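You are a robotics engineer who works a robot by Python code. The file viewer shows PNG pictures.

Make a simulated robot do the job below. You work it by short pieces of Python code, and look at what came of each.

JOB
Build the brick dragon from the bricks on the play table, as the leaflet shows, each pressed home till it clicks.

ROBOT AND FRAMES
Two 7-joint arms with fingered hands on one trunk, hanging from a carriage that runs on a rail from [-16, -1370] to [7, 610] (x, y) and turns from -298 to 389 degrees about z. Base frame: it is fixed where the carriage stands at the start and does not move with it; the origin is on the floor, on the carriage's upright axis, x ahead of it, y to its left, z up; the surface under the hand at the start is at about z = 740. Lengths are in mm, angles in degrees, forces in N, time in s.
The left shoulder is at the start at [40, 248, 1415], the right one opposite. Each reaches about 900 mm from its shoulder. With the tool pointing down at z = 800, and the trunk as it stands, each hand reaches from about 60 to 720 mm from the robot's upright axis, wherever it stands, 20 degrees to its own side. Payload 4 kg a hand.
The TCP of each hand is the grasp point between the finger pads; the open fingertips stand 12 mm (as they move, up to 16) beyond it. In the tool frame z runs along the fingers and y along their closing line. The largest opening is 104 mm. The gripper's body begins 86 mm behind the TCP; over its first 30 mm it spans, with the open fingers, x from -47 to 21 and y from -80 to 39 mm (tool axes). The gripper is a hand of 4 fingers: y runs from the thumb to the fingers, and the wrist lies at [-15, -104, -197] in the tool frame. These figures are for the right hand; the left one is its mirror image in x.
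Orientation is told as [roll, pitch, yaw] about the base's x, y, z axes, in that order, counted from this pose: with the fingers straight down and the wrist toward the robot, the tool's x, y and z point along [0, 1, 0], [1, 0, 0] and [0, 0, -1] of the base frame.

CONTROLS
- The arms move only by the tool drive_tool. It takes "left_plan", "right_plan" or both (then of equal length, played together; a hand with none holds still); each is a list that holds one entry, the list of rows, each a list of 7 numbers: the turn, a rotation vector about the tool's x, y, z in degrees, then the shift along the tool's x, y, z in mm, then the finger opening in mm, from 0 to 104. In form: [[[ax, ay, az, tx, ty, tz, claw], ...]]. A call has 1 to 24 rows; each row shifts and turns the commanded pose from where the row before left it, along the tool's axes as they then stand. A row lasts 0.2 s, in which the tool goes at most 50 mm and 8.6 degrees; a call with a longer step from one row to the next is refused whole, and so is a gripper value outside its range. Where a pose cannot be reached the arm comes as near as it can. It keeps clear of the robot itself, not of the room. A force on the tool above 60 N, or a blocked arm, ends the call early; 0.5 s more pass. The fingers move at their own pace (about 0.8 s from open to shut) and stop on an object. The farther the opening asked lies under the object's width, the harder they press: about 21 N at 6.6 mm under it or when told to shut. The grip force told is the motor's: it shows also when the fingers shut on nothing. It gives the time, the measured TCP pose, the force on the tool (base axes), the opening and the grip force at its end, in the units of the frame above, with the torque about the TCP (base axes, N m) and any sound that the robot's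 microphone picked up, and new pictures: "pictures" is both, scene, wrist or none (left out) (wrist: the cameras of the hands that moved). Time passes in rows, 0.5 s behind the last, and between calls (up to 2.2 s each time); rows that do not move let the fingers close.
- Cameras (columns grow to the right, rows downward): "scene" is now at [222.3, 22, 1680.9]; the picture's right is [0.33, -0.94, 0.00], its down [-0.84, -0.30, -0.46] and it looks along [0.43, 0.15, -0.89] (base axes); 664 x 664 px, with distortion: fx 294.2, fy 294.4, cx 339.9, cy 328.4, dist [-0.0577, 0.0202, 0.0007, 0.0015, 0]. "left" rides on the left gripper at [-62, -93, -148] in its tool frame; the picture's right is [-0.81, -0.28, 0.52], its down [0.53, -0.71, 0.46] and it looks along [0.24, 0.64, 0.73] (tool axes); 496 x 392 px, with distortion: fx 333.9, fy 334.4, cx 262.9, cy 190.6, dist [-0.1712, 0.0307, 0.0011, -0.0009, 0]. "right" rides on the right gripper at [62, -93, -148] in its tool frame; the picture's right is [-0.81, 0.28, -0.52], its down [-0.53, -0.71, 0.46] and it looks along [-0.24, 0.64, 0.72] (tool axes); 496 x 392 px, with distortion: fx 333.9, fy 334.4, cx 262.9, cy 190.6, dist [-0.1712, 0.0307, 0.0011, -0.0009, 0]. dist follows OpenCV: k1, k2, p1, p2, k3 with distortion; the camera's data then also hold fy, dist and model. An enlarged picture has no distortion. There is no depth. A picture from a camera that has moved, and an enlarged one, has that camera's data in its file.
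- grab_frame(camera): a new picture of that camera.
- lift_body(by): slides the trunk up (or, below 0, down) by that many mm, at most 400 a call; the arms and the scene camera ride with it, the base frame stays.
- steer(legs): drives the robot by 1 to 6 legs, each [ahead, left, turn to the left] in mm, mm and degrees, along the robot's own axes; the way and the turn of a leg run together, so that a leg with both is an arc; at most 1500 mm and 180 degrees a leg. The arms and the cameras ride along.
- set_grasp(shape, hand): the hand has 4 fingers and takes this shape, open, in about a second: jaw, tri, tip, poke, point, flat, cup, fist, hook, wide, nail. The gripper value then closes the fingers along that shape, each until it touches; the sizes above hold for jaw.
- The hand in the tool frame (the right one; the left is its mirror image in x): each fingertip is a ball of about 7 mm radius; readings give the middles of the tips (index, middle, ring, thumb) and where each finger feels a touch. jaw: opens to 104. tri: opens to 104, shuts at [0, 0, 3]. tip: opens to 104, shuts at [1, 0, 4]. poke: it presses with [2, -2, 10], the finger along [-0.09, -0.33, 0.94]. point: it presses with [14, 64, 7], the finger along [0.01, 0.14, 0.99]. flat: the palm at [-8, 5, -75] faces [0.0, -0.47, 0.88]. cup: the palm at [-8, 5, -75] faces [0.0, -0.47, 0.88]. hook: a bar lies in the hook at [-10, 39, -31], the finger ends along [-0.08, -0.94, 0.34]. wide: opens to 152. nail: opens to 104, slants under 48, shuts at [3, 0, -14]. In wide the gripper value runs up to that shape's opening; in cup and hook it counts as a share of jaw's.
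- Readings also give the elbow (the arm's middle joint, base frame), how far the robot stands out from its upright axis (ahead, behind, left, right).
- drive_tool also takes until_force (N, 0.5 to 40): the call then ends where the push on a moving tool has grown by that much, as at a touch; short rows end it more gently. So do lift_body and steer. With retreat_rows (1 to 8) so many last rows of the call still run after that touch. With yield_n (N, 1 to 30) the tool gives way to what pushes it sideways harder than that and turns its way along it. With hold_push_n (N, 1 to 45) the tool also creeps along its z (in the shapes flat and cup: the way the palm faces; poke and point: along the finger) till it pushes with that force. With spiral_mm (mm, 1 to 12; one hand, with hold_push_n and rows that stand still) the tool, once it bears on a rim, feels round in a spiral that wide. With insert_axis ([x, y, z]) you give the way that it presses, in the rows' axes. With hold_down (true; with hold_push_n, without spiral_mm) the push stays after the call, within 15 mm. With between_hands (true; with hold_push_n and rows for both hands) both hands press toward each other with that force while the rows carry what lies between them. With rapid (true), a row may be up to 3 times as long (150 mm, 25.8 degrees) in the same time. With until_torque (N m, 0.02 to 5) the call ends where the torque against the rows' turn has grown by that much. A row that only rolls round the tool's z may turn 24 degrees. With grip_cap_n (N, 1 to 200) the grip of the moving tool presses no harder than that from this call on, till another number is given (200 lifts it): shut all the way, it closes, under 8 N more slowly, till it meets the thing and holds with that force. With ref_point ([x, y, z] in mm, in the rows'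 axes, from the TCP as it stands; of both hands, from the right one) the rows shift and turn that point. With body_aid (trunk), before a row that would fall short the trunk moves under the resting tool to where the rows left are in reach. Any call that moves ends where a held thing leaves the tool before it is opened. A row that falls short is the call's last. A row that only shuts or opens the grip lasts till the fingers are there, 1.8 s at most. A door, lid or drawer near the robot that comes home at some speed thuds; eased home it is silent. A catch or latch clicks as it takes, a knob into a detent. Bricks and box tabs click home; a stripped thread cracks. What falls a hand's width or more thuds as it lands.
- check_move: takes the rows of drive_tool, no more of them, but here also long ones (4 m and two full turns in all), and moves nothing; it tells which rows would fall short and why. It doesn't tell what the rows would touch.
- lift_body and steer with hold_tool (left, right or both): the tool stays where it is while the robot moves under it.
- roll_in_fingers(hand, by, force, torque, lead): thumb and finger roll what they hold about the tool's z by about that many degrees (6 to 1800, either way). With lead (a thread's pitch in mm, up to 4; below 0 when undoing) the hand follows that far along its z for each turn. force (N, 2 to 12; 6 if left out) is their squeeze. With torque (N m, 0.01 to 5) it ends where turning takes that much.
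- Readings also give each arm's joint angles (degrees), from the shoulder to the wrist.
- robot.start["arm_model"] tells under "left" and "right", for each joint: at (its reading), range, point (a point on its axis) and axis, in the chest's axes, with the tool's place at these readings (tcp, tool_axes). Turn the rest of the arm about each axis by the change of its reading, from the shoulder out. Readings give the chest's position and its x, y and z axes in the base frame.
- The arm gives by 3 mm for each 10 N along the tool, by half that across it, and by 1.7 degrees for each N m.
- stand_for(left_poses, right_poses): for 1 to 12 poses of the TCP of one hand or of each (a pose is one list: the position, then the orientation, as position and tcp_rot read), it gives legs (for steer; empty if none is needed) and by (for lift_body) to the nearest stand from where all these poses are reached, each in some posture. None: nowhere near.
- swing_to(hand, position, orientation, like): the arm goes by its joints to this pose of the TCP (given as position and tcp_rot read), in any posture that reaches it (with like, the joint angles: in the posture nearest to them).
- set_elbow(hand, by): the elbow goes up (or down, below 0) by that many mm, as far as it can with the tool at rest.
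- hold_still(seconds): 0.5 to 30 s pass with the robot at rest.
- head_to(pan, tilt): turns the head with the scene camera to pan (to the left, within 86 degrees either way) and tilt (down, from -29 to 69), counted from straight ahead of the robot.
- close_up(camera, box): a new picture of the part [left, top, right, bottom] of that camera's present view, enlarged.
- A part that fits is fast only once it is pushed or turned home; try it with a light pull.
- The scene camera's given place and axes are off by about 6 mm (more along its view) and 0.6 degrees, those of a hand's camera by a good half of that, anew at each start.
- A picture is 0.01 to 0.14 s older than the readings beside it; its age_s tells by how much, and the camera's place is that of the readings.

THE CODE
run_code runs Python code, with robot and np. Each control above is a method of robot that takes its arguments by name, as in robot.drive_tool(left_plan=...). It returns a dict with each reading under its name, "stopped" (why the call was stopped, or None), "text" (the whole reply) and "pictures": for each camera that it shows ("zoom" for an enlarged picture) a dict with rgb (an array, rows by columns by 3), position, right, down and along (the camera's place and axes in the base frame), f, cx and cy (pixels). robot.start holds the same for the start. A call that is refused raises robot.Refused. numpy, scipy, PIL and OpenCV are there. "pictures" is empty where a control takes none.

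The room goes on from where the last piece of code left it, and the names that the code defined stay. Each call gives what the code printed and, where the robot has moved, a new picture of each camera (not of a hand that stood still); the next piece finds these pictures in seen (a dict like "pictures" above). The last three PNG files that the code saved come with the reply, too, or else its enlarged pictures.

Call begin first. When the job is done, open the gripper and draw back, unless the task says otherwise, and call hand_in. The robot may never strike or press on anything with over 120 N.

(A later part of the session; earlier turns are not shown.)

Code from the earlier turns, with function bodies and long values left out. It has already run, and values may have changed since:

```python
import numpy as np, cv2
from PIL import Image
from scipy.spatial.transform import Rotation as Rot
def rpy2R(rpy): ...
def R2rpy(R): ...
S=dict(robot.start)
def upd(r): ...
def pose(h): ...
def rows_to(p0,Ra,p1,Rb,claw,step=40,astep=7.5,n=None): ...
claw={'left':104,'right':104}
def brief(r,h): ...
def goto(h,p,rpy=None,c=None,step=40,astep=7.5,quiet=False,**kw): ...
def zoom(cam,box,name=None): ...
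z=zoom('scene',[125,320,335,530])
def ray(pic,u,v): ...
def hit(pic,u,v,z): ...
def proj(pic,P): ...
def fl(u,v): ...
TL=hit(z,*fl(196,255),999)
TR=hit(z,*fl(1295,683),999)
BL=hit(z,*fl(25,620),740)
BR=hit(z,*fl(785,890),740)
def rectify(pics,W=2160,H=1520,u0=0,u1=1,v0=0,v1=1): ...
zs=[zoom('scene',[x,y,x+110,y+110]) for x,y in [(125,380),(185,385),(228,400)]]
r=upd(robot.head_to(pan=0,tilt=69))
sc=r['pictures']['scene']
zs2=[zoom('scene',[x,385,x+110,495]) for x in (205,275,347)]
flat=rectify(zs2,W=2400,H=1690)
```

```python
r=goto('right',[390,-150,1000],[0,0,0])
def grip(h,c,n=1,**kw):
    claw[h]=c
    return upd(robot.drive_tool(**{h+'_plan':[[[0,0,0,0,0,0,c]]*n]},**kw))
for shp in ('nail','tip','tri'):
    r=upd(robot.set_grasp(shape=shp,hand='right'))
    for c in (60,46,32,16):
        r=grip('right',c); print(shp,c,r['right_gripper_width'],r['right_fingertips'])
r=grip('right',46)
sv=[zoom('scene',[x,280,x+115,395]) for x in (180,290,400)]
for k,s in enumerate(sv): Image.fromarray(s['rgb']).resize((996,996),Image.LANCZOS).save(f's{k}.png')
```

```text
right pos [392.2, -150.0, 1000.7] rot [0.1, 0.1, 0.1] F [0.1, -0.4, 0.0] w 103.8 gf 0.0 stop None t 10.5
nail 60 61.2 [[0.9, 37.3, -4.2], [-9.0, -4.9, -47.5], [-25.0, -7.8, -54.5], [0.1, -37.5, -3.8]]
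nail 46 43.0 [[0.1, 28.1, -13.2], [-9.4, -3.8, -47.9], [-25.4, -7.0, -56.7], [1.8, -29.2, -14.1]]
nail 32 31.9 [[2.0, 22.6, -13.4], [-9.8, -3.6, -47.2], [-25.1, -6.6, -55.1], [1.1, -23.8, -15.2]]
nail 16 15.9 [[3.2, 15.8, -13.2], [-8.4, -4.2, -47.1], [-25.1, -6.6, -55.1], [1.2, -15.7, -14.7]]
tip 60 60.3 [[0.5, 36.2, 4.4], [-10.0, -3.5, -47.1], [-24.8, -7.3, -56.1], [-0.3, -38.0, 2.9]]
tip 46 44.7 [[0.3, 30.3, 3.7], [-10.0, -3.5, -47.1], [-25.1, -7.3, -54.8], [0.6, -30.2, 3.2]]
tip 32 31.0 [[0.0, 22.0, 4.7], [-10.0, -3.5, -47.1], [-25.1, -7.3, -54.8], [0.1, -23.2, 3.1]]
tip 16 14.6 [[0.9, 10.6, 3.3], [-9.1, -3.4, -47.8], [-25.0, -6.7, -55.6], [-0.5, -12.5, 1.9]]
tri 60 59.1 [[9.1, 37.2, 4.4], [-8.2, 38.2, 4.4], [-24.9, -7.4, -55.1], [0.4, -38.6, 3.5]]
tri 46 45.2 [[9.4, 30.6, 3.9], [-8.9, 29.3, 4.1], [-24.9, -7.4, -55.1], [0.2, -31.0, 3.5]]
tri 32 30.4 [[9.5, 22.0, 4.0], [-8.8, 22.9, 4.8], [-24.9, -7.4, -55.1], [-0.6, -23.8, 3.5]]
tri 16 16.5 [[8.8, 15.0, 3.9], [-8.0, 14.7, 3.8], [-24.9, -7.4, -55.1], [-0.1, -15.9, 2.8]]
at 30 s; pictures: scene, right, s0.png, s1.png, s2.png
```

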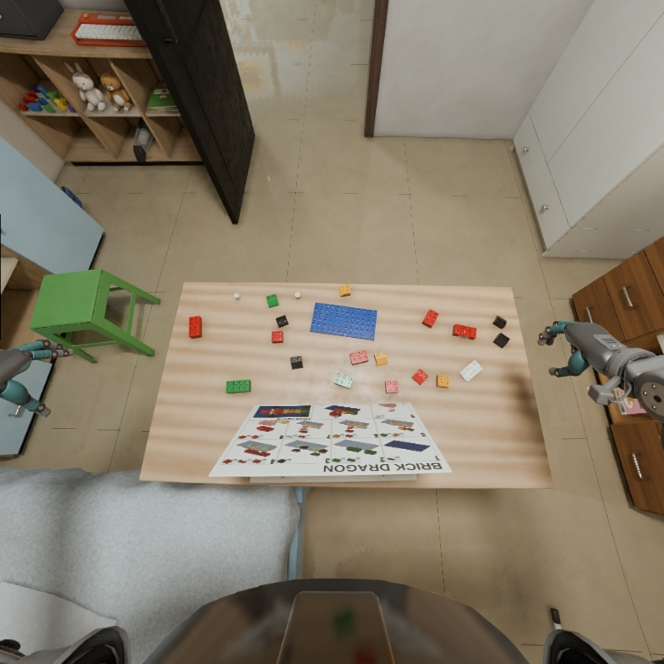

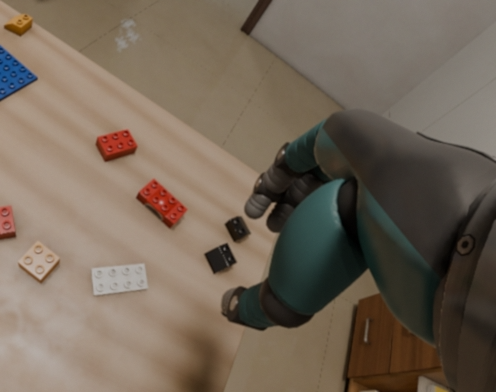

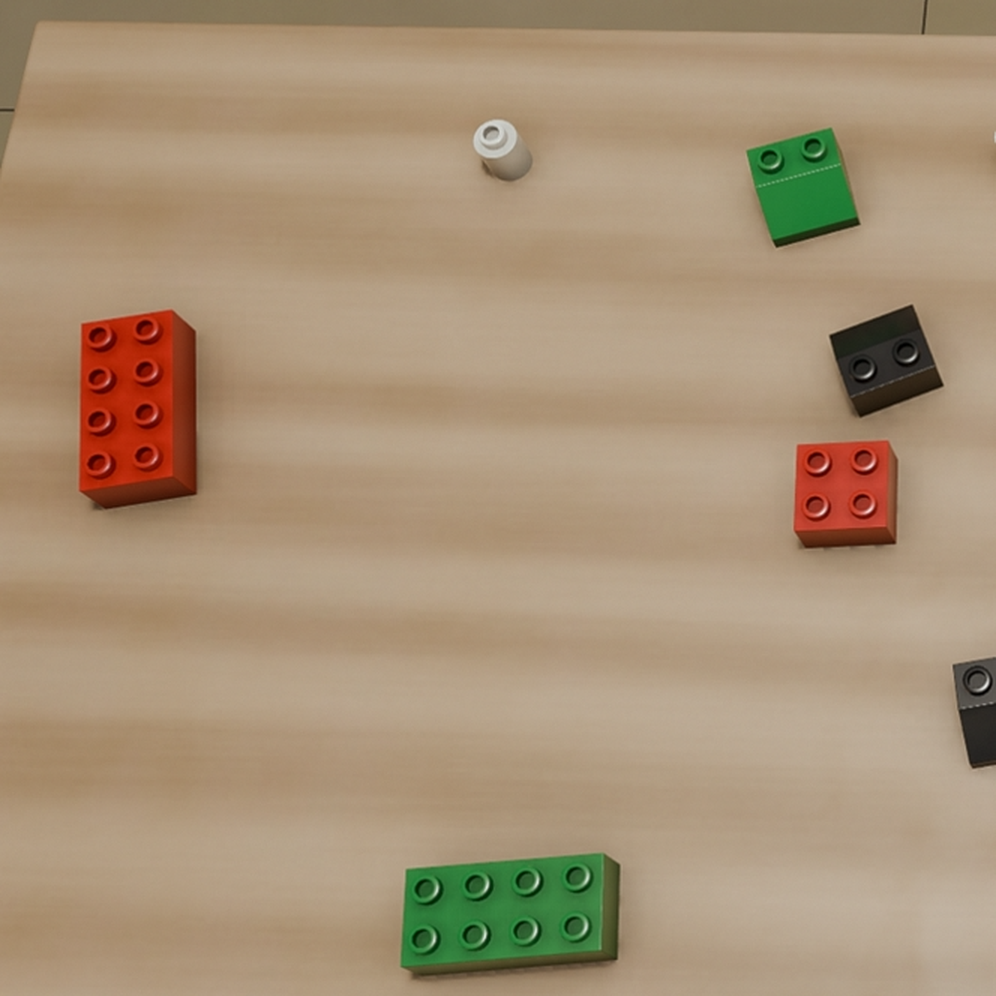

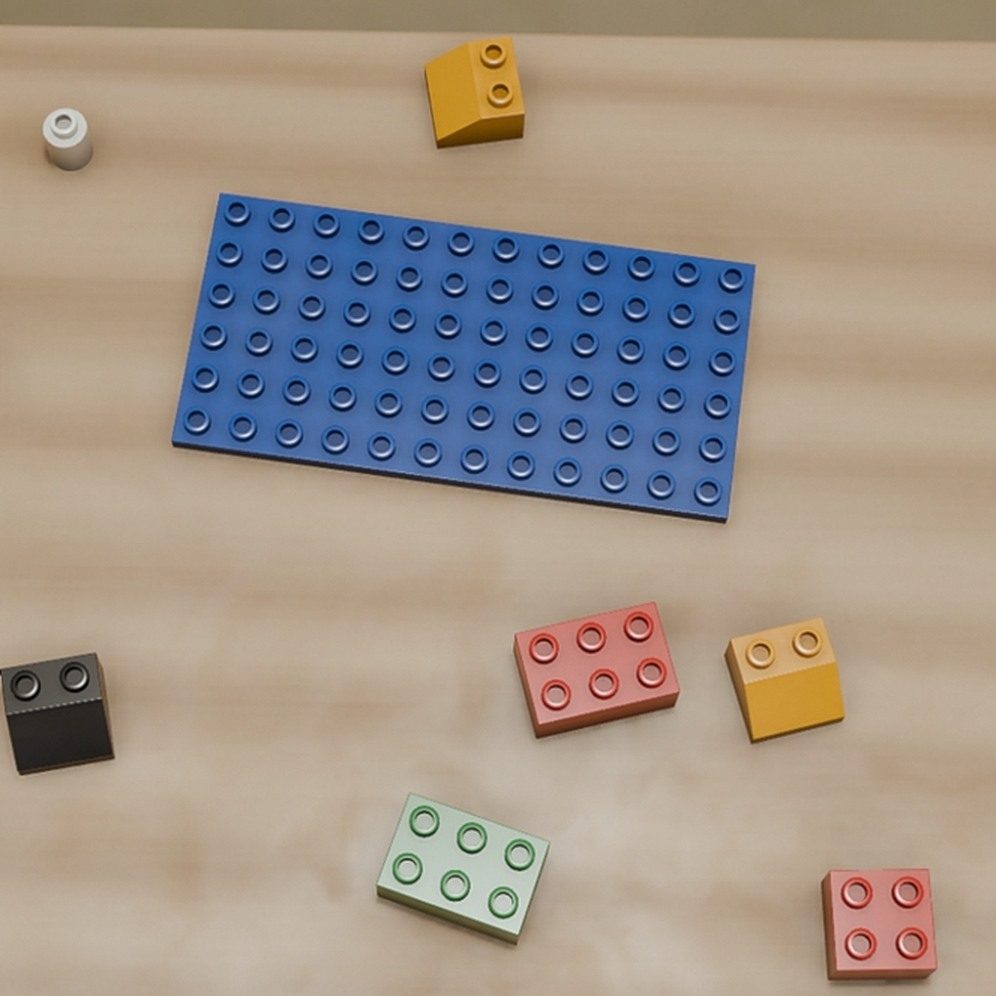

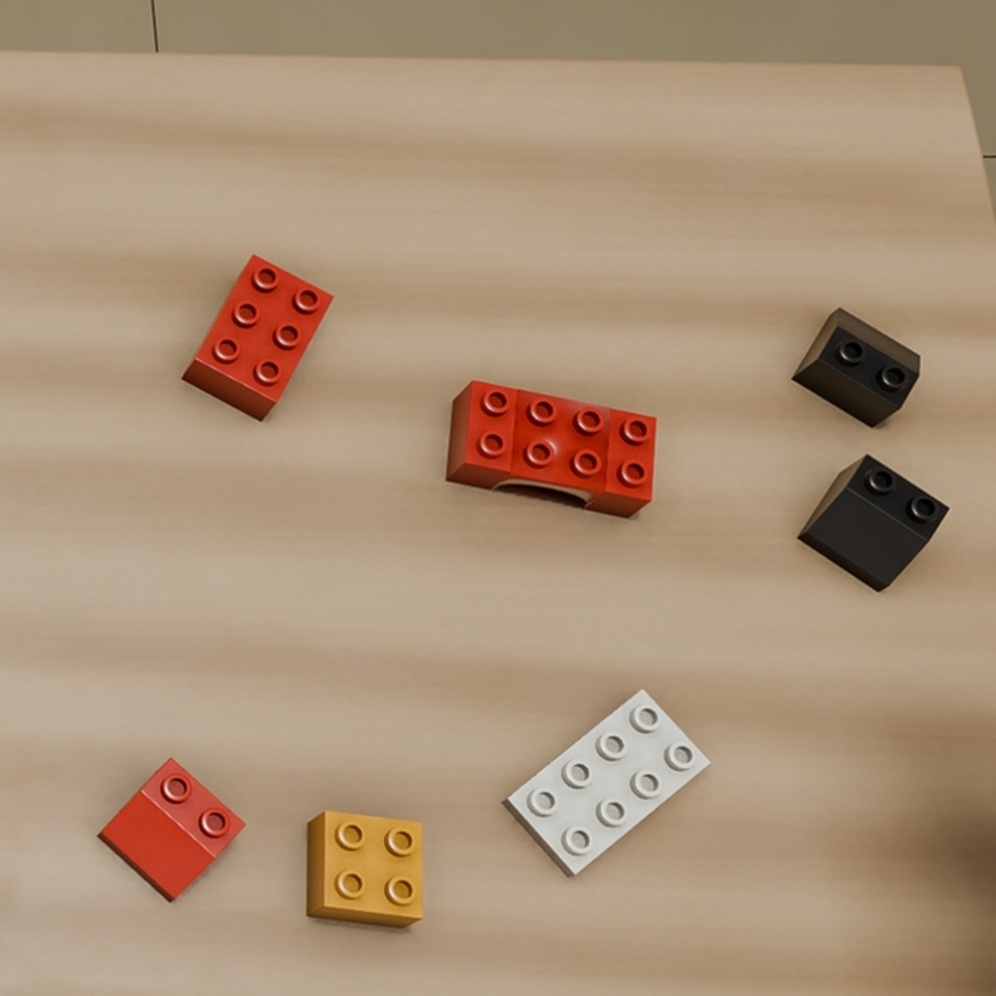

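```python
def h15(k,u,v,zz): return hit(sv[k],(u+.5)/1.5-.5,(v+.5)/1.5-.5,zz)
ZT=740
raw={ # picture, two studs (first, last along the length / along the stud row), height
'g24':(0,[(427,888),(577,877),(425,939),(575,927)],22),
'r24':(0,[(100,336),(98,464),(146,329),(146,456)],22),
'r22a':(0,[(817,461),(864,459),(816,505),(863,503)],22),
'g23':(1,[(424,820),(520,853),(406,867),(503,901)],22),
'r23a':(1,[(543,647),(638,626),(556,693),(651,671)],22),
'r22b':(1,[(856,891),(908,891),(860,942),(911,942)],22),
'r23b':(2,[(265,277),(226,349),(306,298),(267,371)],22),
'arch':(2,[(496,401),(636,429),(491,443),(632,471)],22),
'y22':(2,[(349,835),(399,840),(350,883),(400,889)],22),
'w24':(2,[(542,801),(645,716),(577,840),(680,755)],10),
'plate':(1,[(237,212),(732,277),(196,420),(708,490)],10)}
rough={}
for n,(k,pts,hh) in raw.items():
    P=np.array([h15(k,*p,ZT+hh) for p in pts]); d=P[1]-P[0]+P[3]-P[2]
    rough[n]=[*P.mean(0)[:2],np.degrees(np.arctan2(d[1],d[0]))]
    print(n,np.round(rough[n],1),np.round(np.linalg.norm(d)/2,2),np.round(np.linalg.norm(P[2]-P[0]+P[3]-P[1])/2,2))
# slopes: two studs and a point on the low side; yaw = direction from the studs down the slope
sl={'gs':(0,[(770,159),(814,148)],(815,230)),'ksA':(0,[(862,369),(906,352)],(865,310)),'ksB':(1,[(25,685),(74,676)],(65,760)),
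'ysA':(1,[(493,53),(500,93)],(430,100)),'ysB':(1,[(761,653),(806,641)],(797,725)),'rs':(2,[(175,787),(214,821)],(135,865)),
'ksC':(2,[(849,351),(893,376)],(885,325)),'ksD':(2,[(879,481),(923,508)],(840,560))}
for n,(k,pts,lo) in sl.items():
    P=np.array([h15(k,*p,ZT+22) for p in pts]); c=P.mean(0)[:2]; d=(P[1]-P[0])[:2]; nn=np.array([-d[1],d[0]])/np.linalg.norm(d)
    if (h15(k,*lo,ZT+5)[:2]-c)@nn<0: nn=-nn
    rough[n]=[*(c+8*nn),np.degrees(np.arctan2(nn[1],nn[0]))]; print(n,np.round(rough[n],1))
rough['wA']=[*h15(0,491,132,ZT+22)[:2],0]; rough['wB']=[*h15(1,64,121,ZT+22)[:2],0]; print(rough['wA'],rough['wB'])
r=goto('right',[500,50,900],[0,0,0])
r=goto('right',[530,190,830],[0,0,-8])
print(r['right_elbow'],r['right_joint angles'],r['chest position'])
zz=zoom('right',[0,0,300,300],'a.png'); print({k:v for k,v in zz.items() if k!='rgb'},zz['rgb'].shape)
```

```text
g24 [367.5 562.6 -85.6] 48.72 16.53
r24 [ 548.   719.3 -170.1] 49.3 16.34
r22a [515.4 463.2 -87.4] 16.35 16.33
g23 [ 385.9  266.8 -109.3] 32.88 16.4
r23a [452.9 222.1 -76.9] 32.53 16.11
r22b [367.7 132.5 -90. ] 16.46 16.25
r23b [5.752e+02 5.000e-01 1.487e+02] 32.99 16.04
arch [ 532.2  -98.9 -102.5] 48.78 16.28
y22 [382.4 -13.2 -96.4] 16.31 16.1
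w24 [ 413.2 -101.1  -53.6] 49.17 16.5
plate [570.  264.3 -98.3] 179.35 81.44
gs [ 636.   488.6 -164. ]
ksA [568.6 454.3  23.3]
ksB [ 437.8  401.8 -169.2]
ysA [672.1 261.2  98.2]
ysB [ 449.3  157.9 -164.8]
rs [395.9  49.6 135.8]
ksC [ 566.2 -216.9  -35.1]
ksD [ 504.  -207.9  143. ]
[np.float64(652.6411211319646), np.float64(602.5741603398867), 0] [np.float64(653.7557784217504), np.float64(409.3263979127244), 0]
right pos [495.0, 51.7, 898.0] rot [-0.1, 0.2, 0.0] F [-0.2, 0.1, 0.0] w 45.5 gf 0.0 stop None t 31.4
right pos [531.8, 189.4, 831.3] rot [0.0, -0.6, -7.8] F [0.0, 0.7, -0.2] w 45.5 gf 0.1 stop None t 33.1
[137.3, -16.8, 1008.0] [12.9, 11.6, -36.8, 94.9, -10.1, -72.0, 47.8] [3.0, 276.0, 1315.0]
{'position': array([447.6, 263.6, 979.4]), 'right': array([ 0.1575, -0.8396,  0.52  ]), 'down': array([-0.776 , -0.4308, -0.4607]), 'along': array([ 0.6108, -0.3309, -0.7194]), 'f': 361.3, 'cx': 348.1, 'cy': 251.6, 'age_s': 0.019} (388, 496, 3)
at 33 s; pictures: scene, right, a.png
```

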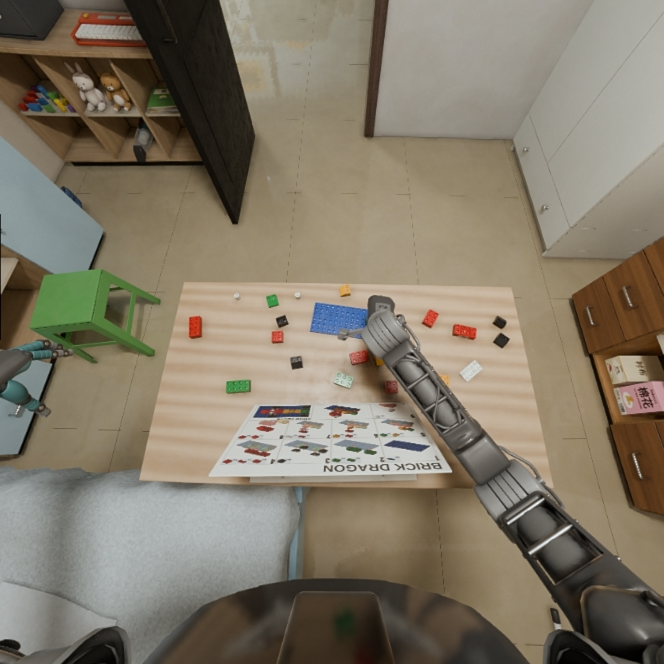

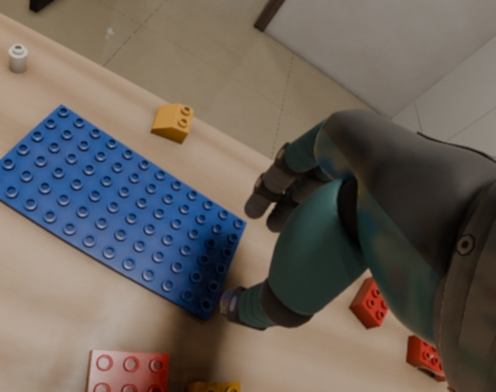

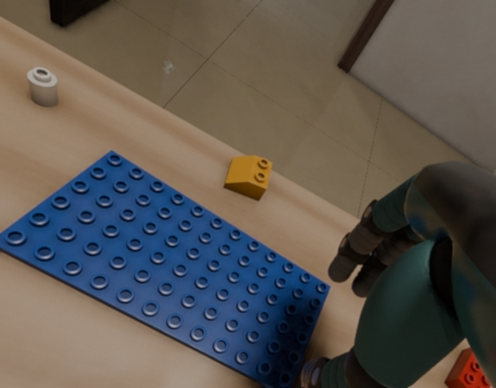

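```python
_u,_v=np.meshgrid(np.linspace(0,1,45),np.linspace(0,1,31))
LEAF=(TL*((1-_u)*(1-_v))[...,None]+TR*(_u*(1-_v))[...,None]+BL*((1-_u)*_v)[...,None]+BR*(_u*_v)[...,None]).reshape(-1,3)
def segd(a,b,P):
    t=np.clip((P-a)@(b-a)/((b-a)@(b-a)),0,1); return np.linalg.norm(P-a-t[:,None]*(b-a),axis=1).min()
def clear(h):
    p,R=pose(h); m=1 if h=='right' else -1
    sh=np.array(S['chest position'])+np.array(S['chest axes']).T@np.array([40,-248*m,0]); el=np.array(S[h+'_elbow']); w=p+R@np.array([-15*m,-104,-197]); cam=p+R@np.array([62*m,-93,-148])
    return dict(upper=round(segd(sh,el,LEAF)),fore=round(segd(el,w,LEAF)),hand=round(segd(w,p,LEAF)),cam=round(segd(w,cam,LEAF)),elbow=el.round().tolist())
r=upd(robot.hold_still(seconds=1)); brief(r,'right'); print(clear('right'))
r=upd(robot.set_elbow(hand='right',by=150)); brief(r,'right'); print(clear('right'),r['right_joint angles'])
p0,Ra=pose('right')
c=robot.check_move(right_plan=[rows_to(p0,Ra,np.array([580,350,765.]),rpy2R([0,0,-8]),46)]); print(c)
```

```text
right pos [531.8, 189.3, 831.3] rot [-0.1, -0.5, -7.8] F [-0.9, -0.8, 0.0] w 45.5 gf 0.1 stop None t 34.1
{'upper': 106, 'fore': 64, 'hand': 227, 'cam': 230, 'elbow': [137.0, -17.0, 1008.0]}
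right pos [531.9, 189.1, 831.7] rot [0.0, -0.6, -7.9] F [0.4, 0.3, 0.9] w 45.5 gf 0.2 stop None t 36.2
{'upper': 263, 'fore': 217, 'hand': 227, 'cam': 230, 'elbow': [295.0, -110.0, 1161.0]} [59.5, 30.9, -97.9, 95.1, 20.1, -68.1, 94.1]
{'stopped': None, 'text': 'every row is in reach\nright fingertips at the last pose, as now bent (base frame): [[612.0, 353.0, 762.0], [610.0, 335.0, 762.0], [571.0, 324.0, 821.0], [550.0, 353.0, 763.0]]', 'every row is in reach': '', 'right fingertips at the last pose, as now bent (base frame)': [[612.0, 353.0, 762.0], [610.0, 335.0, 762.0], [571.0, 324.0, 821.0], [550.0, 353.0, 763.0]], 'pictures': {}}
at 36 s; pictures: scene
```

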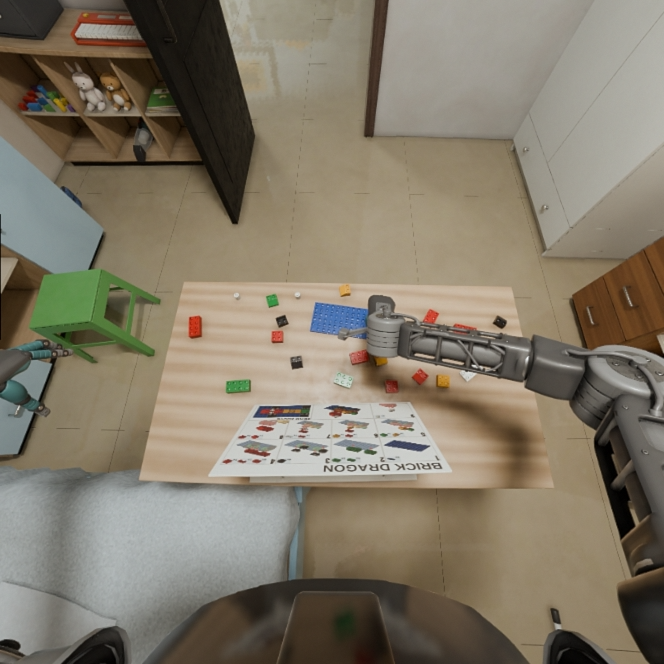

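```python
def perr(h,p,Rb):
    p0,Ra=pose(h); return np.array(p)-p0, np.degrees(Rot.from_matrix(Rb@Ra.T).as_rotvec())
def settle(h,p,rpy,tol=.4,atol=.2,it=3,verbose=False):
    Rb=rpy2R(rpy) if np.ndim(rpy)==1 else rpy
    for k in range(it+1):
        e,a=perr(h,p,Rb)
        if verbose: print('  err',e.round(2),a.round(2))
        if (np.abs(e).max()<tol and np.abs(a).max()<atol) or k==it: break
        p0,Ra=pose(h)
        r=upd(robot.drive_tool(**{h+'_plan':[rows_to(p0,Ra,np.array(p,float),Rb,claw[h],20,4)+[[0,0,0,0,0,0,claw[h]]]]}))
        if r['stopped']: print('STOP',r['stopped']);break
    return e,a
def shot(h,box):
    z=zoom(h,box); z['tcp']=pose(h); z['h']=h; return z
cal=[]
for p,a in [([540,230,830],[0,0,-8]),([560,260,810],[0,0,-8]),([560,300,810],[0,0,-8])]:
    r=goto('right',p,a,step=25); settle('right',p,a,verbose=True); print(clear('right'),S['chest position'])
    cal.append([shot('right',b) for b in ([100,150,300,310],[20,60,220,220],[160,220,360,380])])
for k in range(3): Image.fromarray(cal[1][k]['rgb']).save(f's{k}.png')
```

```text
right pos [541.1, 229.2, 828.7] rot [-0.1, -0.1, -8.1] F [0.0, 0.0, -0.5] w 45.5 gf 0.0 stop None t 37.1
  err [-1.1  0.8  1.3] [0.11 0.09 0.1 ]
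  err [-0.6  0.9 -0.4] [-0.28 -0.57  0.  ]
  err [ 2.1 -0.7 -1.5] [-0.27  0.24 -0.1 ]
  err [-2.1  0.9  0.2] [0.13 0.18 0.  ]
{'upper': 247, 'fore': 220, 'hand': 236, 'cam': 240, 'elbow': [308.0, -72.0, 1156.0]} [3.3, 277.7, 1314.6]
right pos [559.4, 259.8, 810.1] rot [-0.2, -0.1, -8.0] F [-0.4, 0.1, 0.0] w 45.5 gf 0.1 stop None t 39.8
  err [ 0.6  0.2 -0.1] [0.21 0.07 0.  ]
  err [-0.7  1.1 -0.4] [-0.25 -0.37  0.  ]
  err [1.2 0.5 1. ] [ 0.21  0.07 -0.1 ]
  err [ 1.  -0.5 -0.1] [0.21 0.07 0.  ]
{'upper': 224, 'fore': 213, 'hand': 242, 'cam': 245, 'elbow': [310.0, -32.0, 1144.0]} [3.3, 277.8, 1314.6]
right pos [562.4, 302.8, 811.3] rot [0.3, 0.0, -8.0] F [-0.5, 0.0, -0.4] w 45.5 gf 0.0 stop None t 42.0
  err [-2.4 -2.8 -1.3] [-0.3   0.04 -0.  ]
  err [-1.  -0.3 -0.4] [-0.38  0.15 -0.1 ]
  err [1.2 1.5 0.1] [ 0.37 -0.25  0.3 ]
  err [ 1.4  1.  -0.6] [ 0.1  -0.01  0.  ]
{'upper': 210, 'fore': 207, 'hand': 243, 'cam': 246, 'elbow': [315.0, 2.0, 1136.0]} [3.3, 277.8, 1314.8]
at 44 s; pictures: scene, right, s0.png, s1.png, s2.png
```

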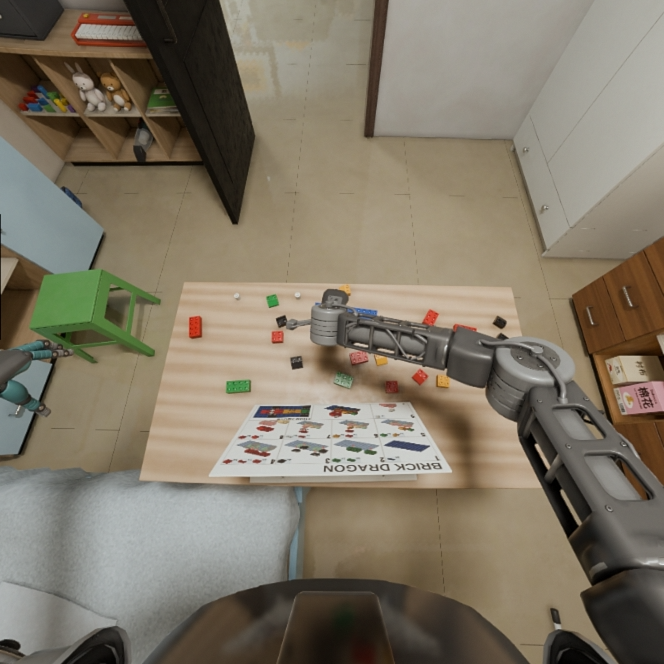

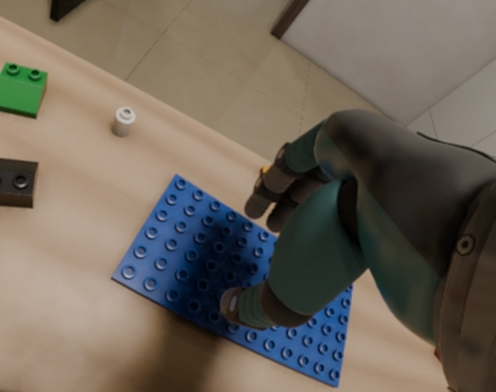

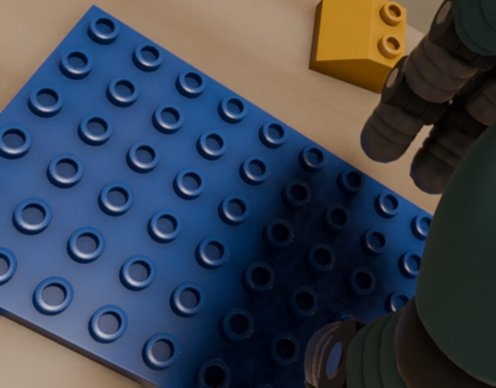

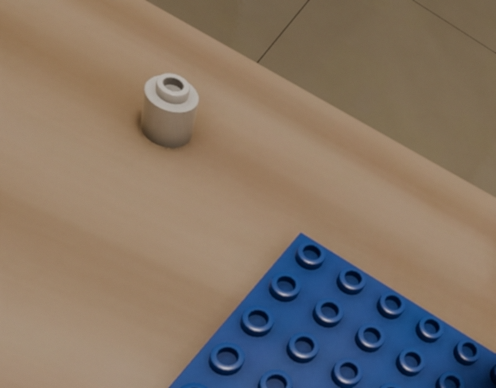

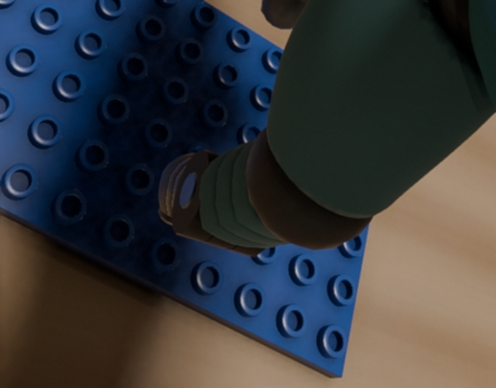

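```python
from scipy.optimize import least_squares
from scipy.ndimage import map_coordinates, gaussian_filter
PIT=16.;HB=19.2;HP=6.4;SH=3.4;SR=4.8;SRI=3.1;GAP=0.1;LIP=3.2
def T_(p,R): T=np.eye(4);T[:3,:3]=R;T[:3,3]=p;return T
def Txy(x,y,z,yaw): return T_([x,y,z],Rot.from_euler('z',yaw,degrees=True).as_matrix())
def T6(v): return T_(v[:3],Rot.from_rotvec(np.radians(v[3:6])).as_matrix())
def v6(T): return np.r_[T[:3,3],np.degrees(Rot.from_matrix(T[:3,:3]).as_rotvec())]
inv=np.linalg.inv
def ap(T,P): return P@T[:3,:3].T+T[:3,3]
def orth(R): u,_,v=np.linalg.svd(R); return u@v
def camT(p): return T_(p['position'],orth(np.c_[p['right'],p['down'],p['along']]))
def prism(cx,cy,r,z0,z1,n=12):
    a=np.arange(n)*2*np.pi/n; N=np.r_[np.c_[np.cos(a),np.sin(a),0*a],[[0,0,1],[0,0,-1]]]
    return N,np.r_[r*np.cos(np.pi/n)+N[:n,0]*cx+N[:n,1]*cy,z1,-z0]
def mk(kind,L=2,W=2,H=None):
    H=HB if H is None else H
    a=L*PIT/2-GAP;b=W*PIT/2-GAP;segs=[];sol=[];P=[];Tn=[];K=[]
    def circ(cx,cy,r,z,k,n=20):
        t=np.arange(n)*2*np.pi/n
        P.append(np.c_[cx+r*np.cos(t),cy+r*np.sin(t),z+0*t]);Tn.append(np.c_[-np.sin(t),np.cos(t),0*t]);K.append(np.full(n,k))
    studs=[((i-(L-1)/2)*PIT,(j-(W-1)/2)*PIT) for i in range(L) for j in range(W)]
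    N=np.array([[1,0,0],[-1,0,0],[0,1,0],[0,-1,0],[0,0,1],[0,0,-1.]]);D=np.array([a,a,b,b,H,0])
    prof=[(-a,0),(a,0),(a,H),(-a,H)]
    if kind=='slope':
        prof=[(-a,0),(a,0),(a,LIP),(0,H),(-a,H)];studs=[s for s in studs if s[0]<0]
        n=np.array([H-LIP,0,a]);n=n/np.linalg.norm(n);N=np.r_[N,[n]];D=np.r_[D,n@[0,0,H]]
    if kind=='round':
        circ(0,0,a,H,0,48);circ(0,0,a,0,2,48);sol.append(prism(0,0,a,0,H,32))
    else:
        sol.append((N,D))
        for i,(x,z) in enumerate(prof):
            x2,z2=prof[(i+1)%len(prof)]
            segs.append(((x,-b,z),(x,b,z)))
            for s in(-b,b):
                if kind=='arch' and z==0 and z2==0: segs+=[((-a,s,0),(-16,s,0)),((16,s,0),(a,s,0))]
                else: segs.append(((x,s,z),(x2,s,z2)))
    for p,q in segs:
        p=np.array(p,float);q=np.array(q,float);l=np.linalg.norm(q-p);n=max(2,int(l/1.0))
        t=(1+(l-2)*(np.arange(n)+.5)/n)/l
        P.append(p+t[:,None]*(q-p));Tn.append(np.tile((q-p)/l,(n,1)));K.append(np.full(n,2 if p[2]==0 and q[2]==0 else 0))
    for x,y in studs:
        circ(x,y,SR,H+SH,1);circ(x,y,SRI,H+SH,3,14);circ(x,y,SR,H,4);sol.append(prism(x,y,SR,H,H+SH))
    return dict(P=np.vstack(P),T=np.vstack(Tn),K=np.concatenate(K),sol=sol,H=H,kind=kind,L=L,W=W,studs=studs)
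def models():
    M={'plate':mk('b',12,6,HP),'w24':mk('b',4,2,HP),'arch':mk('arch',4,2)}
    for n in('g24','r24'):M[n]=mk('b',4,2)
    for n in('g23','r23a','r23b'):M[n]=mk('b',3,2)
    for n in('r22a','r22b','y22'):M[n]=mk('b',2,2)
    for n in sl:M[n]=mk('slope')
    for n in('wA','wB'):M[n]=mk('round',1,1)
    return M
M=models()
def occl(P,C,sols):
    d=C-P;l=np.linalg.norm(d,axis=1);d=d/l[:,None];o=np.zeros(len(P),bool)
    for N,D in sols:
        num=(D-0.03)-P@N.T;den=d@N.T
        with np.errstate(divide='ignore',invalid='ignore'): t=num/den
        t0=np.where(den<0,t,0).max(1).clip(0);t1=np.where(den>0,t,1e9).min(1)
        o|=(t1-t0>0.05)
    return o
def pc(pic,Q):
    x=Q[:,0]/Q[:,2];y=Q[:,1]/Q[:,2]
    if pic.get('dist') is not None:
        k1,k2,p1,p2,k3=pic['dist']; r2=x*x+y*y; k=1+k1*r2+k2*r2*r2
        x,y=x*k+2*p1*x*y+p2*(r2+2*x*x), y*k+p1*(r2+2*y*y)+2*p2*x*y
    return np.c_[x*pic['f']+pic['cx'],y*pic.get('fy',pic['f'])+pic['cy']]
def grad(pic,s=1.0):
    key='g%.1f'%s
    if key not in pic:
        im=np.log(pic['rgb'].astype(np.float32)+14)
        pic[key]=(np.stack([gaussian_filter(im[...,c],s,order=(0,1)) for c in range(3)],-1),np.stack([gaussian_filter(im[...,c],s,order=(1,0)) for c in range(3)],-1))
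    return pic[key]
def vis(pic,m,Tco,others=(),kinds=(0,1,2,3,4),maskf=None):
    k=np.isin(m['K'],kinds);P=m['P'][k];Tn=m['T'][k];K=m['K'][k]
    C=inv(Tco)[:3,3]
    if m['kind']=='round':
        d=np.linalg.norm(C[:2]);a0=np.arctan2(C[1],C[0]);r=PIT/2-GAP;da=np.arccos(min(1,r/d));zz=np.arange(1,HB,1.)
        for s in(-1,1):
            P=np.r_[P,np.c_[r*np.cos(a0+s*da)+0*zz,r*np.sin(a0+s*da)+0*zz,zz]];Tn=np.r_[Tn,np.tile([0,0,1.],(len(zz),1))];K=np.r_[K,0*zz.astype(int)]
    Q=ap(Tco,P);q=pc(pic,Q);h,w=pic['rgb'].shape[:2]
    ok=(q[:,0]>4)&(q[:,0]<w-5)&(q[:,1]>4)&(q[:,1]<h-5)&(Q[:,2]>10)
    if maskf is not None: ok&=~maskf(Q)
    P,Tn,K,Q=P[ok],Tn[ok],K[ok],Q[ok]
    o=occl(P,C,m['sol'])
    for m2,T2 in others:
        Ti=inv(T2);o|=occl(ap(Ti,Q),Ti[:3,3],m2['sol'])
    P,Tn,K=P[~o],Tn[~o],K[~o]
    q=pc(pic,ap(Tco,P));t=pc(pic,ap(Tco,P+.1*Tn))-q;t/=np.linalg.norm(t,axis=1)[:,None]+1e-12
    return P,K,q,np.c_[-t[:,1],t[:,0]]
def estr(pic,xy,n,s=1.0):
    gx,gy=grad(pic,s);sh=xy.shape[:-1];X=xy[...,0].astype(np.float32).reshape(sh[0],-1);Y=xy[...,1].astype(np.float32).reshape(sh[0],-1)
    a=cv2.remap(gx,X,Y,cv2.INTER_LINEAR);b=cv2.remap(gy,X,Y,cv2.INTER_LINEAR)
    gn=np.linalg.norm(a*n[:,0,None,None]+b*n[:,1,None,None],axis=-1);gt=np.linalg.norm(-a*n[:,1,None,None]+b*n[:,0,None,None],axis=-1)
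    return np.maximum(gn-gt,0).reshape(sh)
KW={0:1.,1:.4,2:.6,3:.4,4:.3}
def match(pic,m,Tco,rng,others=(),kinds=(0,1,2,3,4),maskf=None):
    P,K,q,n=vis(pic,m,Tco,others,kinds,maskf)
    if len(P)<3: return None
    ppm=pic['f']/Tco[2,3];R=max(2.,rng*ppm);s=np.arange(-np.ceil(R),np.ceil(R)+.01,.5)
    e=estr(pic,q[:,None]+s[None,:,None]*n[:,None],n)
    pk=np.zeros_like(e,bool);pk[:,1:-1]=(e[:,1:-1]>=e[:,:-2])&(e[:,1:-1]>e[:,2:])
    sc=np.where(pk,np.sqrt(e)*np.exp(-.5*(s/(.7*R))**2),0);i=sc.argmax(1).clip(1,len(s)-2);ii=np.arange(len(P))
    e0,e1,e2=e[ii,i-1],e[ii,i],e[ii,i+1];off=s[i]+.5*np.clip(.5*(e0-e2)/(e0-2*e1+e2-1e-12),-1,1)
    ok=(sc.max(1)>0)&(e1>.012);w=np.array([KW[k] for k in K])*np.clip(e1/.06,0,1)
    return dict(P=P[ok],K=K[ok],q=(q+off[:,None]*n)[ok],n=n[ok],w=w[ok],ppm=ppm,pic=pic,nv=len(P))
def resid(mt,Tco): return ((pc(mt['pic'],ap(Tco,mt['P']))-mt['q'])*mt['n']).sum(1)/mt['ppm']
def coarse(pic,m,Tco,rng=8,others=(),kinds=(0,1,2,3),maskf=None):
    P,K,q,n=vis(pic,m,Tco,others,kinds,maskf);ppm=pic['f']/Tco[2,3];st=max(1,.35*ppm)
    if len(P)>900: j=np.random.RandomState(0).choice(len(P),900,False);P,K,q,n=P[j],K[j],q[j],n[j]
    g=np.arange(-rng*ppm,rng*ppm+.1,st);G=np.stack(np.meshgrid(g,g),-1).reshape(-1,2)
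    e=np.minimum(estr(pic,q[:,None]+G[None],n,1.5),.06);sc=(e*np.array([KW[k] for k in K])[:,None]).mean(0)
    return G[sc.argmax()]/ppm,sc.max()
def fit(obs,x0,prior=None,rngs=(2,1.3,.9,.6,.5),kinds=(0,1,2,3,4)):
    # obs: list of (pic,model,fn(x)->Tco,othersfn or None,maskf)
    x=np.array(x0,float)
    for rg in rngs:
        mts=[(match(p,m,fn(x),rg,of(x) if of else (),kinds,mf),fn) for p,m,fn,of,mf in obs];mts=[a for a in mts if a[0] is not None and len(a[0]['P'])]
        for it in range(3):
            ws=[np.sqrt(mt['w']/(1+(resid(mt,fn(x))/(rg*.4))**2)**(1 if it else .5)) for mt,fn in mts]
            f=lambda x:np.concatenate([resid(mt,fn(x))*w for (mt,fn),w in zip(mts,ws)]+([prior(x)] if prior else []))
            r0=f(x);J=np.array([(f(x+1e-3*e)-r0)/1e-3 for e in np.eye(len(x))]).T
            x=x-np.linalg.solve(J.T@J+1e-6*np.eye(len(x)),J.T@r0)
    rr=np.concatenate([resid(mt,fn(x)) for mt,fn in mts]);nv=sum(mt['nv'] for mt,fn in mts)
    return x,dict(n=len(rr),nv=nv,inl=round(float((np.abs(rr)<.25).sum()/nv),2),med=round(float(np.median(np.abs(rr))),3),sd=(.4*np.sqrt(np.diag(inv(J.T@J+1e-6*np.eye(len(x)))))).round(2).tolist())
def draw(pic,items,name=None,sc=2,maskf=None,gam=.7,cols=[(255,255,0),(0,255,255),(255,0,255),(0,255,0)]):
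    im=cv2.resize((255*(pic['rgb']/255.)**gam).astype(np.uint8),None,fx=sc,fy=sc,interpolation=cv2.INTER_CUBIC)
    for i,(m,T) in enumerate(items):
        P,K,q,n=vis(pic,m,T,[it for j,it in enumerate(items) if j!=i],(0,1,2,3),maskf)
        for u,v in (q+.5)*sc-.5: cv2.circle(im,(int(round(u*8)),int(round(v*8))),7,cols[i%len(cols)],-1,cv2.LINE_AA,3)
    if name: Image.fromarray(im).save(name)
    return im
Tp=Txy(570,264.3,740,-98.3)
pic=cal[1][0];Tco=inv(camT(pic))@Tp
d,s=coarse(pic,M['plate'],Tco,10);print(d,s)
Tco[:2,3]+=d
c0=T_(Tco[:3,3],np.eye(3))
fn=lambda x,Tco=Tco:Tco@T6(x)
x,info=fit([(p,M['plate'],fn,None,None) for p in cal[1]],np.zeros(6),rngs=(3,2,2,1.3,.9,.6,.5));print(x,info)
print(v6(camT(pic)@fn(x)))
draw(pic,[(M['plate'],fn(x))],'a.png');draw(cal[1][2],[(M['plate'],fn(x))],'b.png');
```

```text
[-1.95 -0.9 ] 0.01588159591914416
[ 1.77223582e+00  3.94628592e+00 -8.40404175e+00  1.58702678e+00
 -4.68528130e-01  1.47326241e-03] {'n': 3328, 'nv': 5937, 'inl': 0.3, 'med': 0.233, 'sd': [0.02, 0.04, 0.08, 0.07, 0.06, 0.03]}
[574.044471   263.99877749 730.98997024   0.77527604  -1.70891661
 -98.2909456 ]
at 44 s; pictures: a.png, b.png
```

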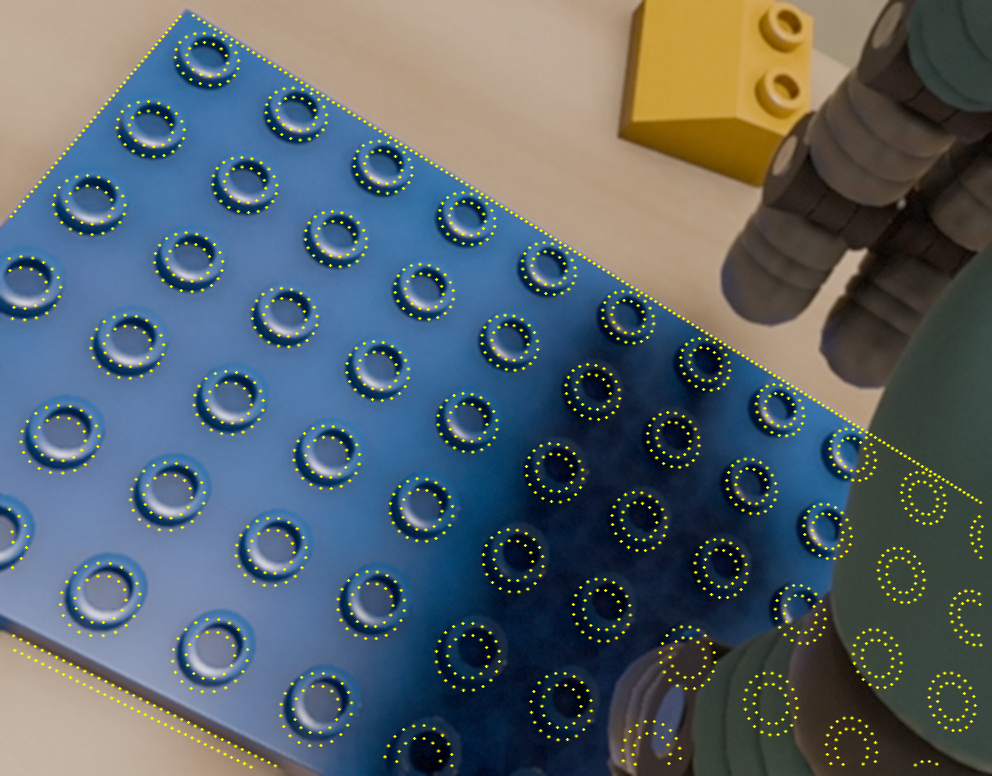

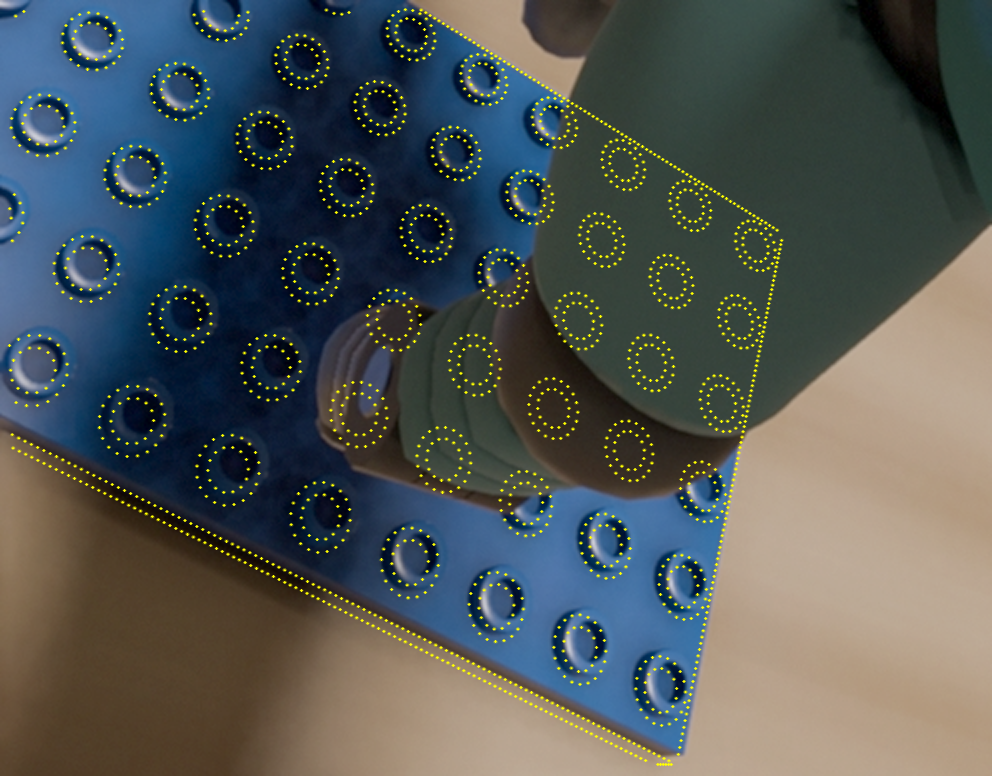

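```python
r=goto('right',[450,200,800],[0,0,-8],step=25); print(clear('right'))
g=robot.grab_frame(camera='right')['pictures']['right']
def boxat(h,P,half=45):
    p,R=pose(h); m=1 if h=='right' else -1
    g=dict(CAM0[h]); T=T_(p,R)@X[h]
    q=pc(g,ap(inv(T),np.atleast_2d(P)))[0]; hw=half;hh=half*392/496
    q[0]=np.clip(q[0],hw,496-hw);q[1]=np.clip(q[1],hh,392-hh)
    return [q[0]-hw,q[1]-hh,q[0]+hw,q[1]+hh]
CAM0={h:{k:robot.start['pictures'][h][k] for k in('f','fy','cx','cy','dist')} for h in('left','right')}
X={}
for h in('left','right'):
    X[h]=inv(T_(robot.start[h+'_position'],rpy2R(robot.start[h+'_tcp_rot'])))@camT(robot.start['pictures'][h]); print(X[h].round(3))
print((inv(T_(*pose('right')))@camT(g)).round(3))
ga=shot('right',boxat('right',[453,222,750],62)); gb=shot('right',boxat('right',[530,300,745],50))
Image.fromarray(ga['rgb']).resize((992,784),Image.BICUBIC).save('a.png');Image.fromarray(gb['rgb']).resize((992,784),Image.BICUBIC).save('b.png')
print(ga['rgb'].shape,ga['f'],gb['f'])
```

```text
right pos [449.4, 199.2, 800.3] rot [-0.1, -0.1, -8.0] F [-0.3, -0.9, -0.6] w 45.5 gf 0.1 stop None t 45.8
{'upper': 250, 'fore': 151, 'hand': 140, 'cam': 145, 'elbow': [276.0, -120.0, 1135.0]}
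[[  -0.811    0.533    0.243  -62.3  ]
 [  -0.275   -0.713    0.645  -93.7  ]
 [   0.517    0.456    0.724 -149.4  ]
 [   0.       0.       0.       1.   ]]
[[  -0.811   -0.532   -0.245   63.16 ]
 [   0.273   -0.713    0.646  -92.048]
 [  -0.518    0.456    0.723 -148.04 ]
 [   0.       0.       0.       1.   ]]
[[  -0.811   -0.532   -0.244   62.774]
 [   0.275   -0.714    0.644  -93.023]
 [  -0.517    0.455    0.725 -147.472]
 [   0.       0.       0.       1.   ]]
(388, 496, 3) 1246.0 1454.7
at 46 s; pictures: scene, right, a.png, b.png
```

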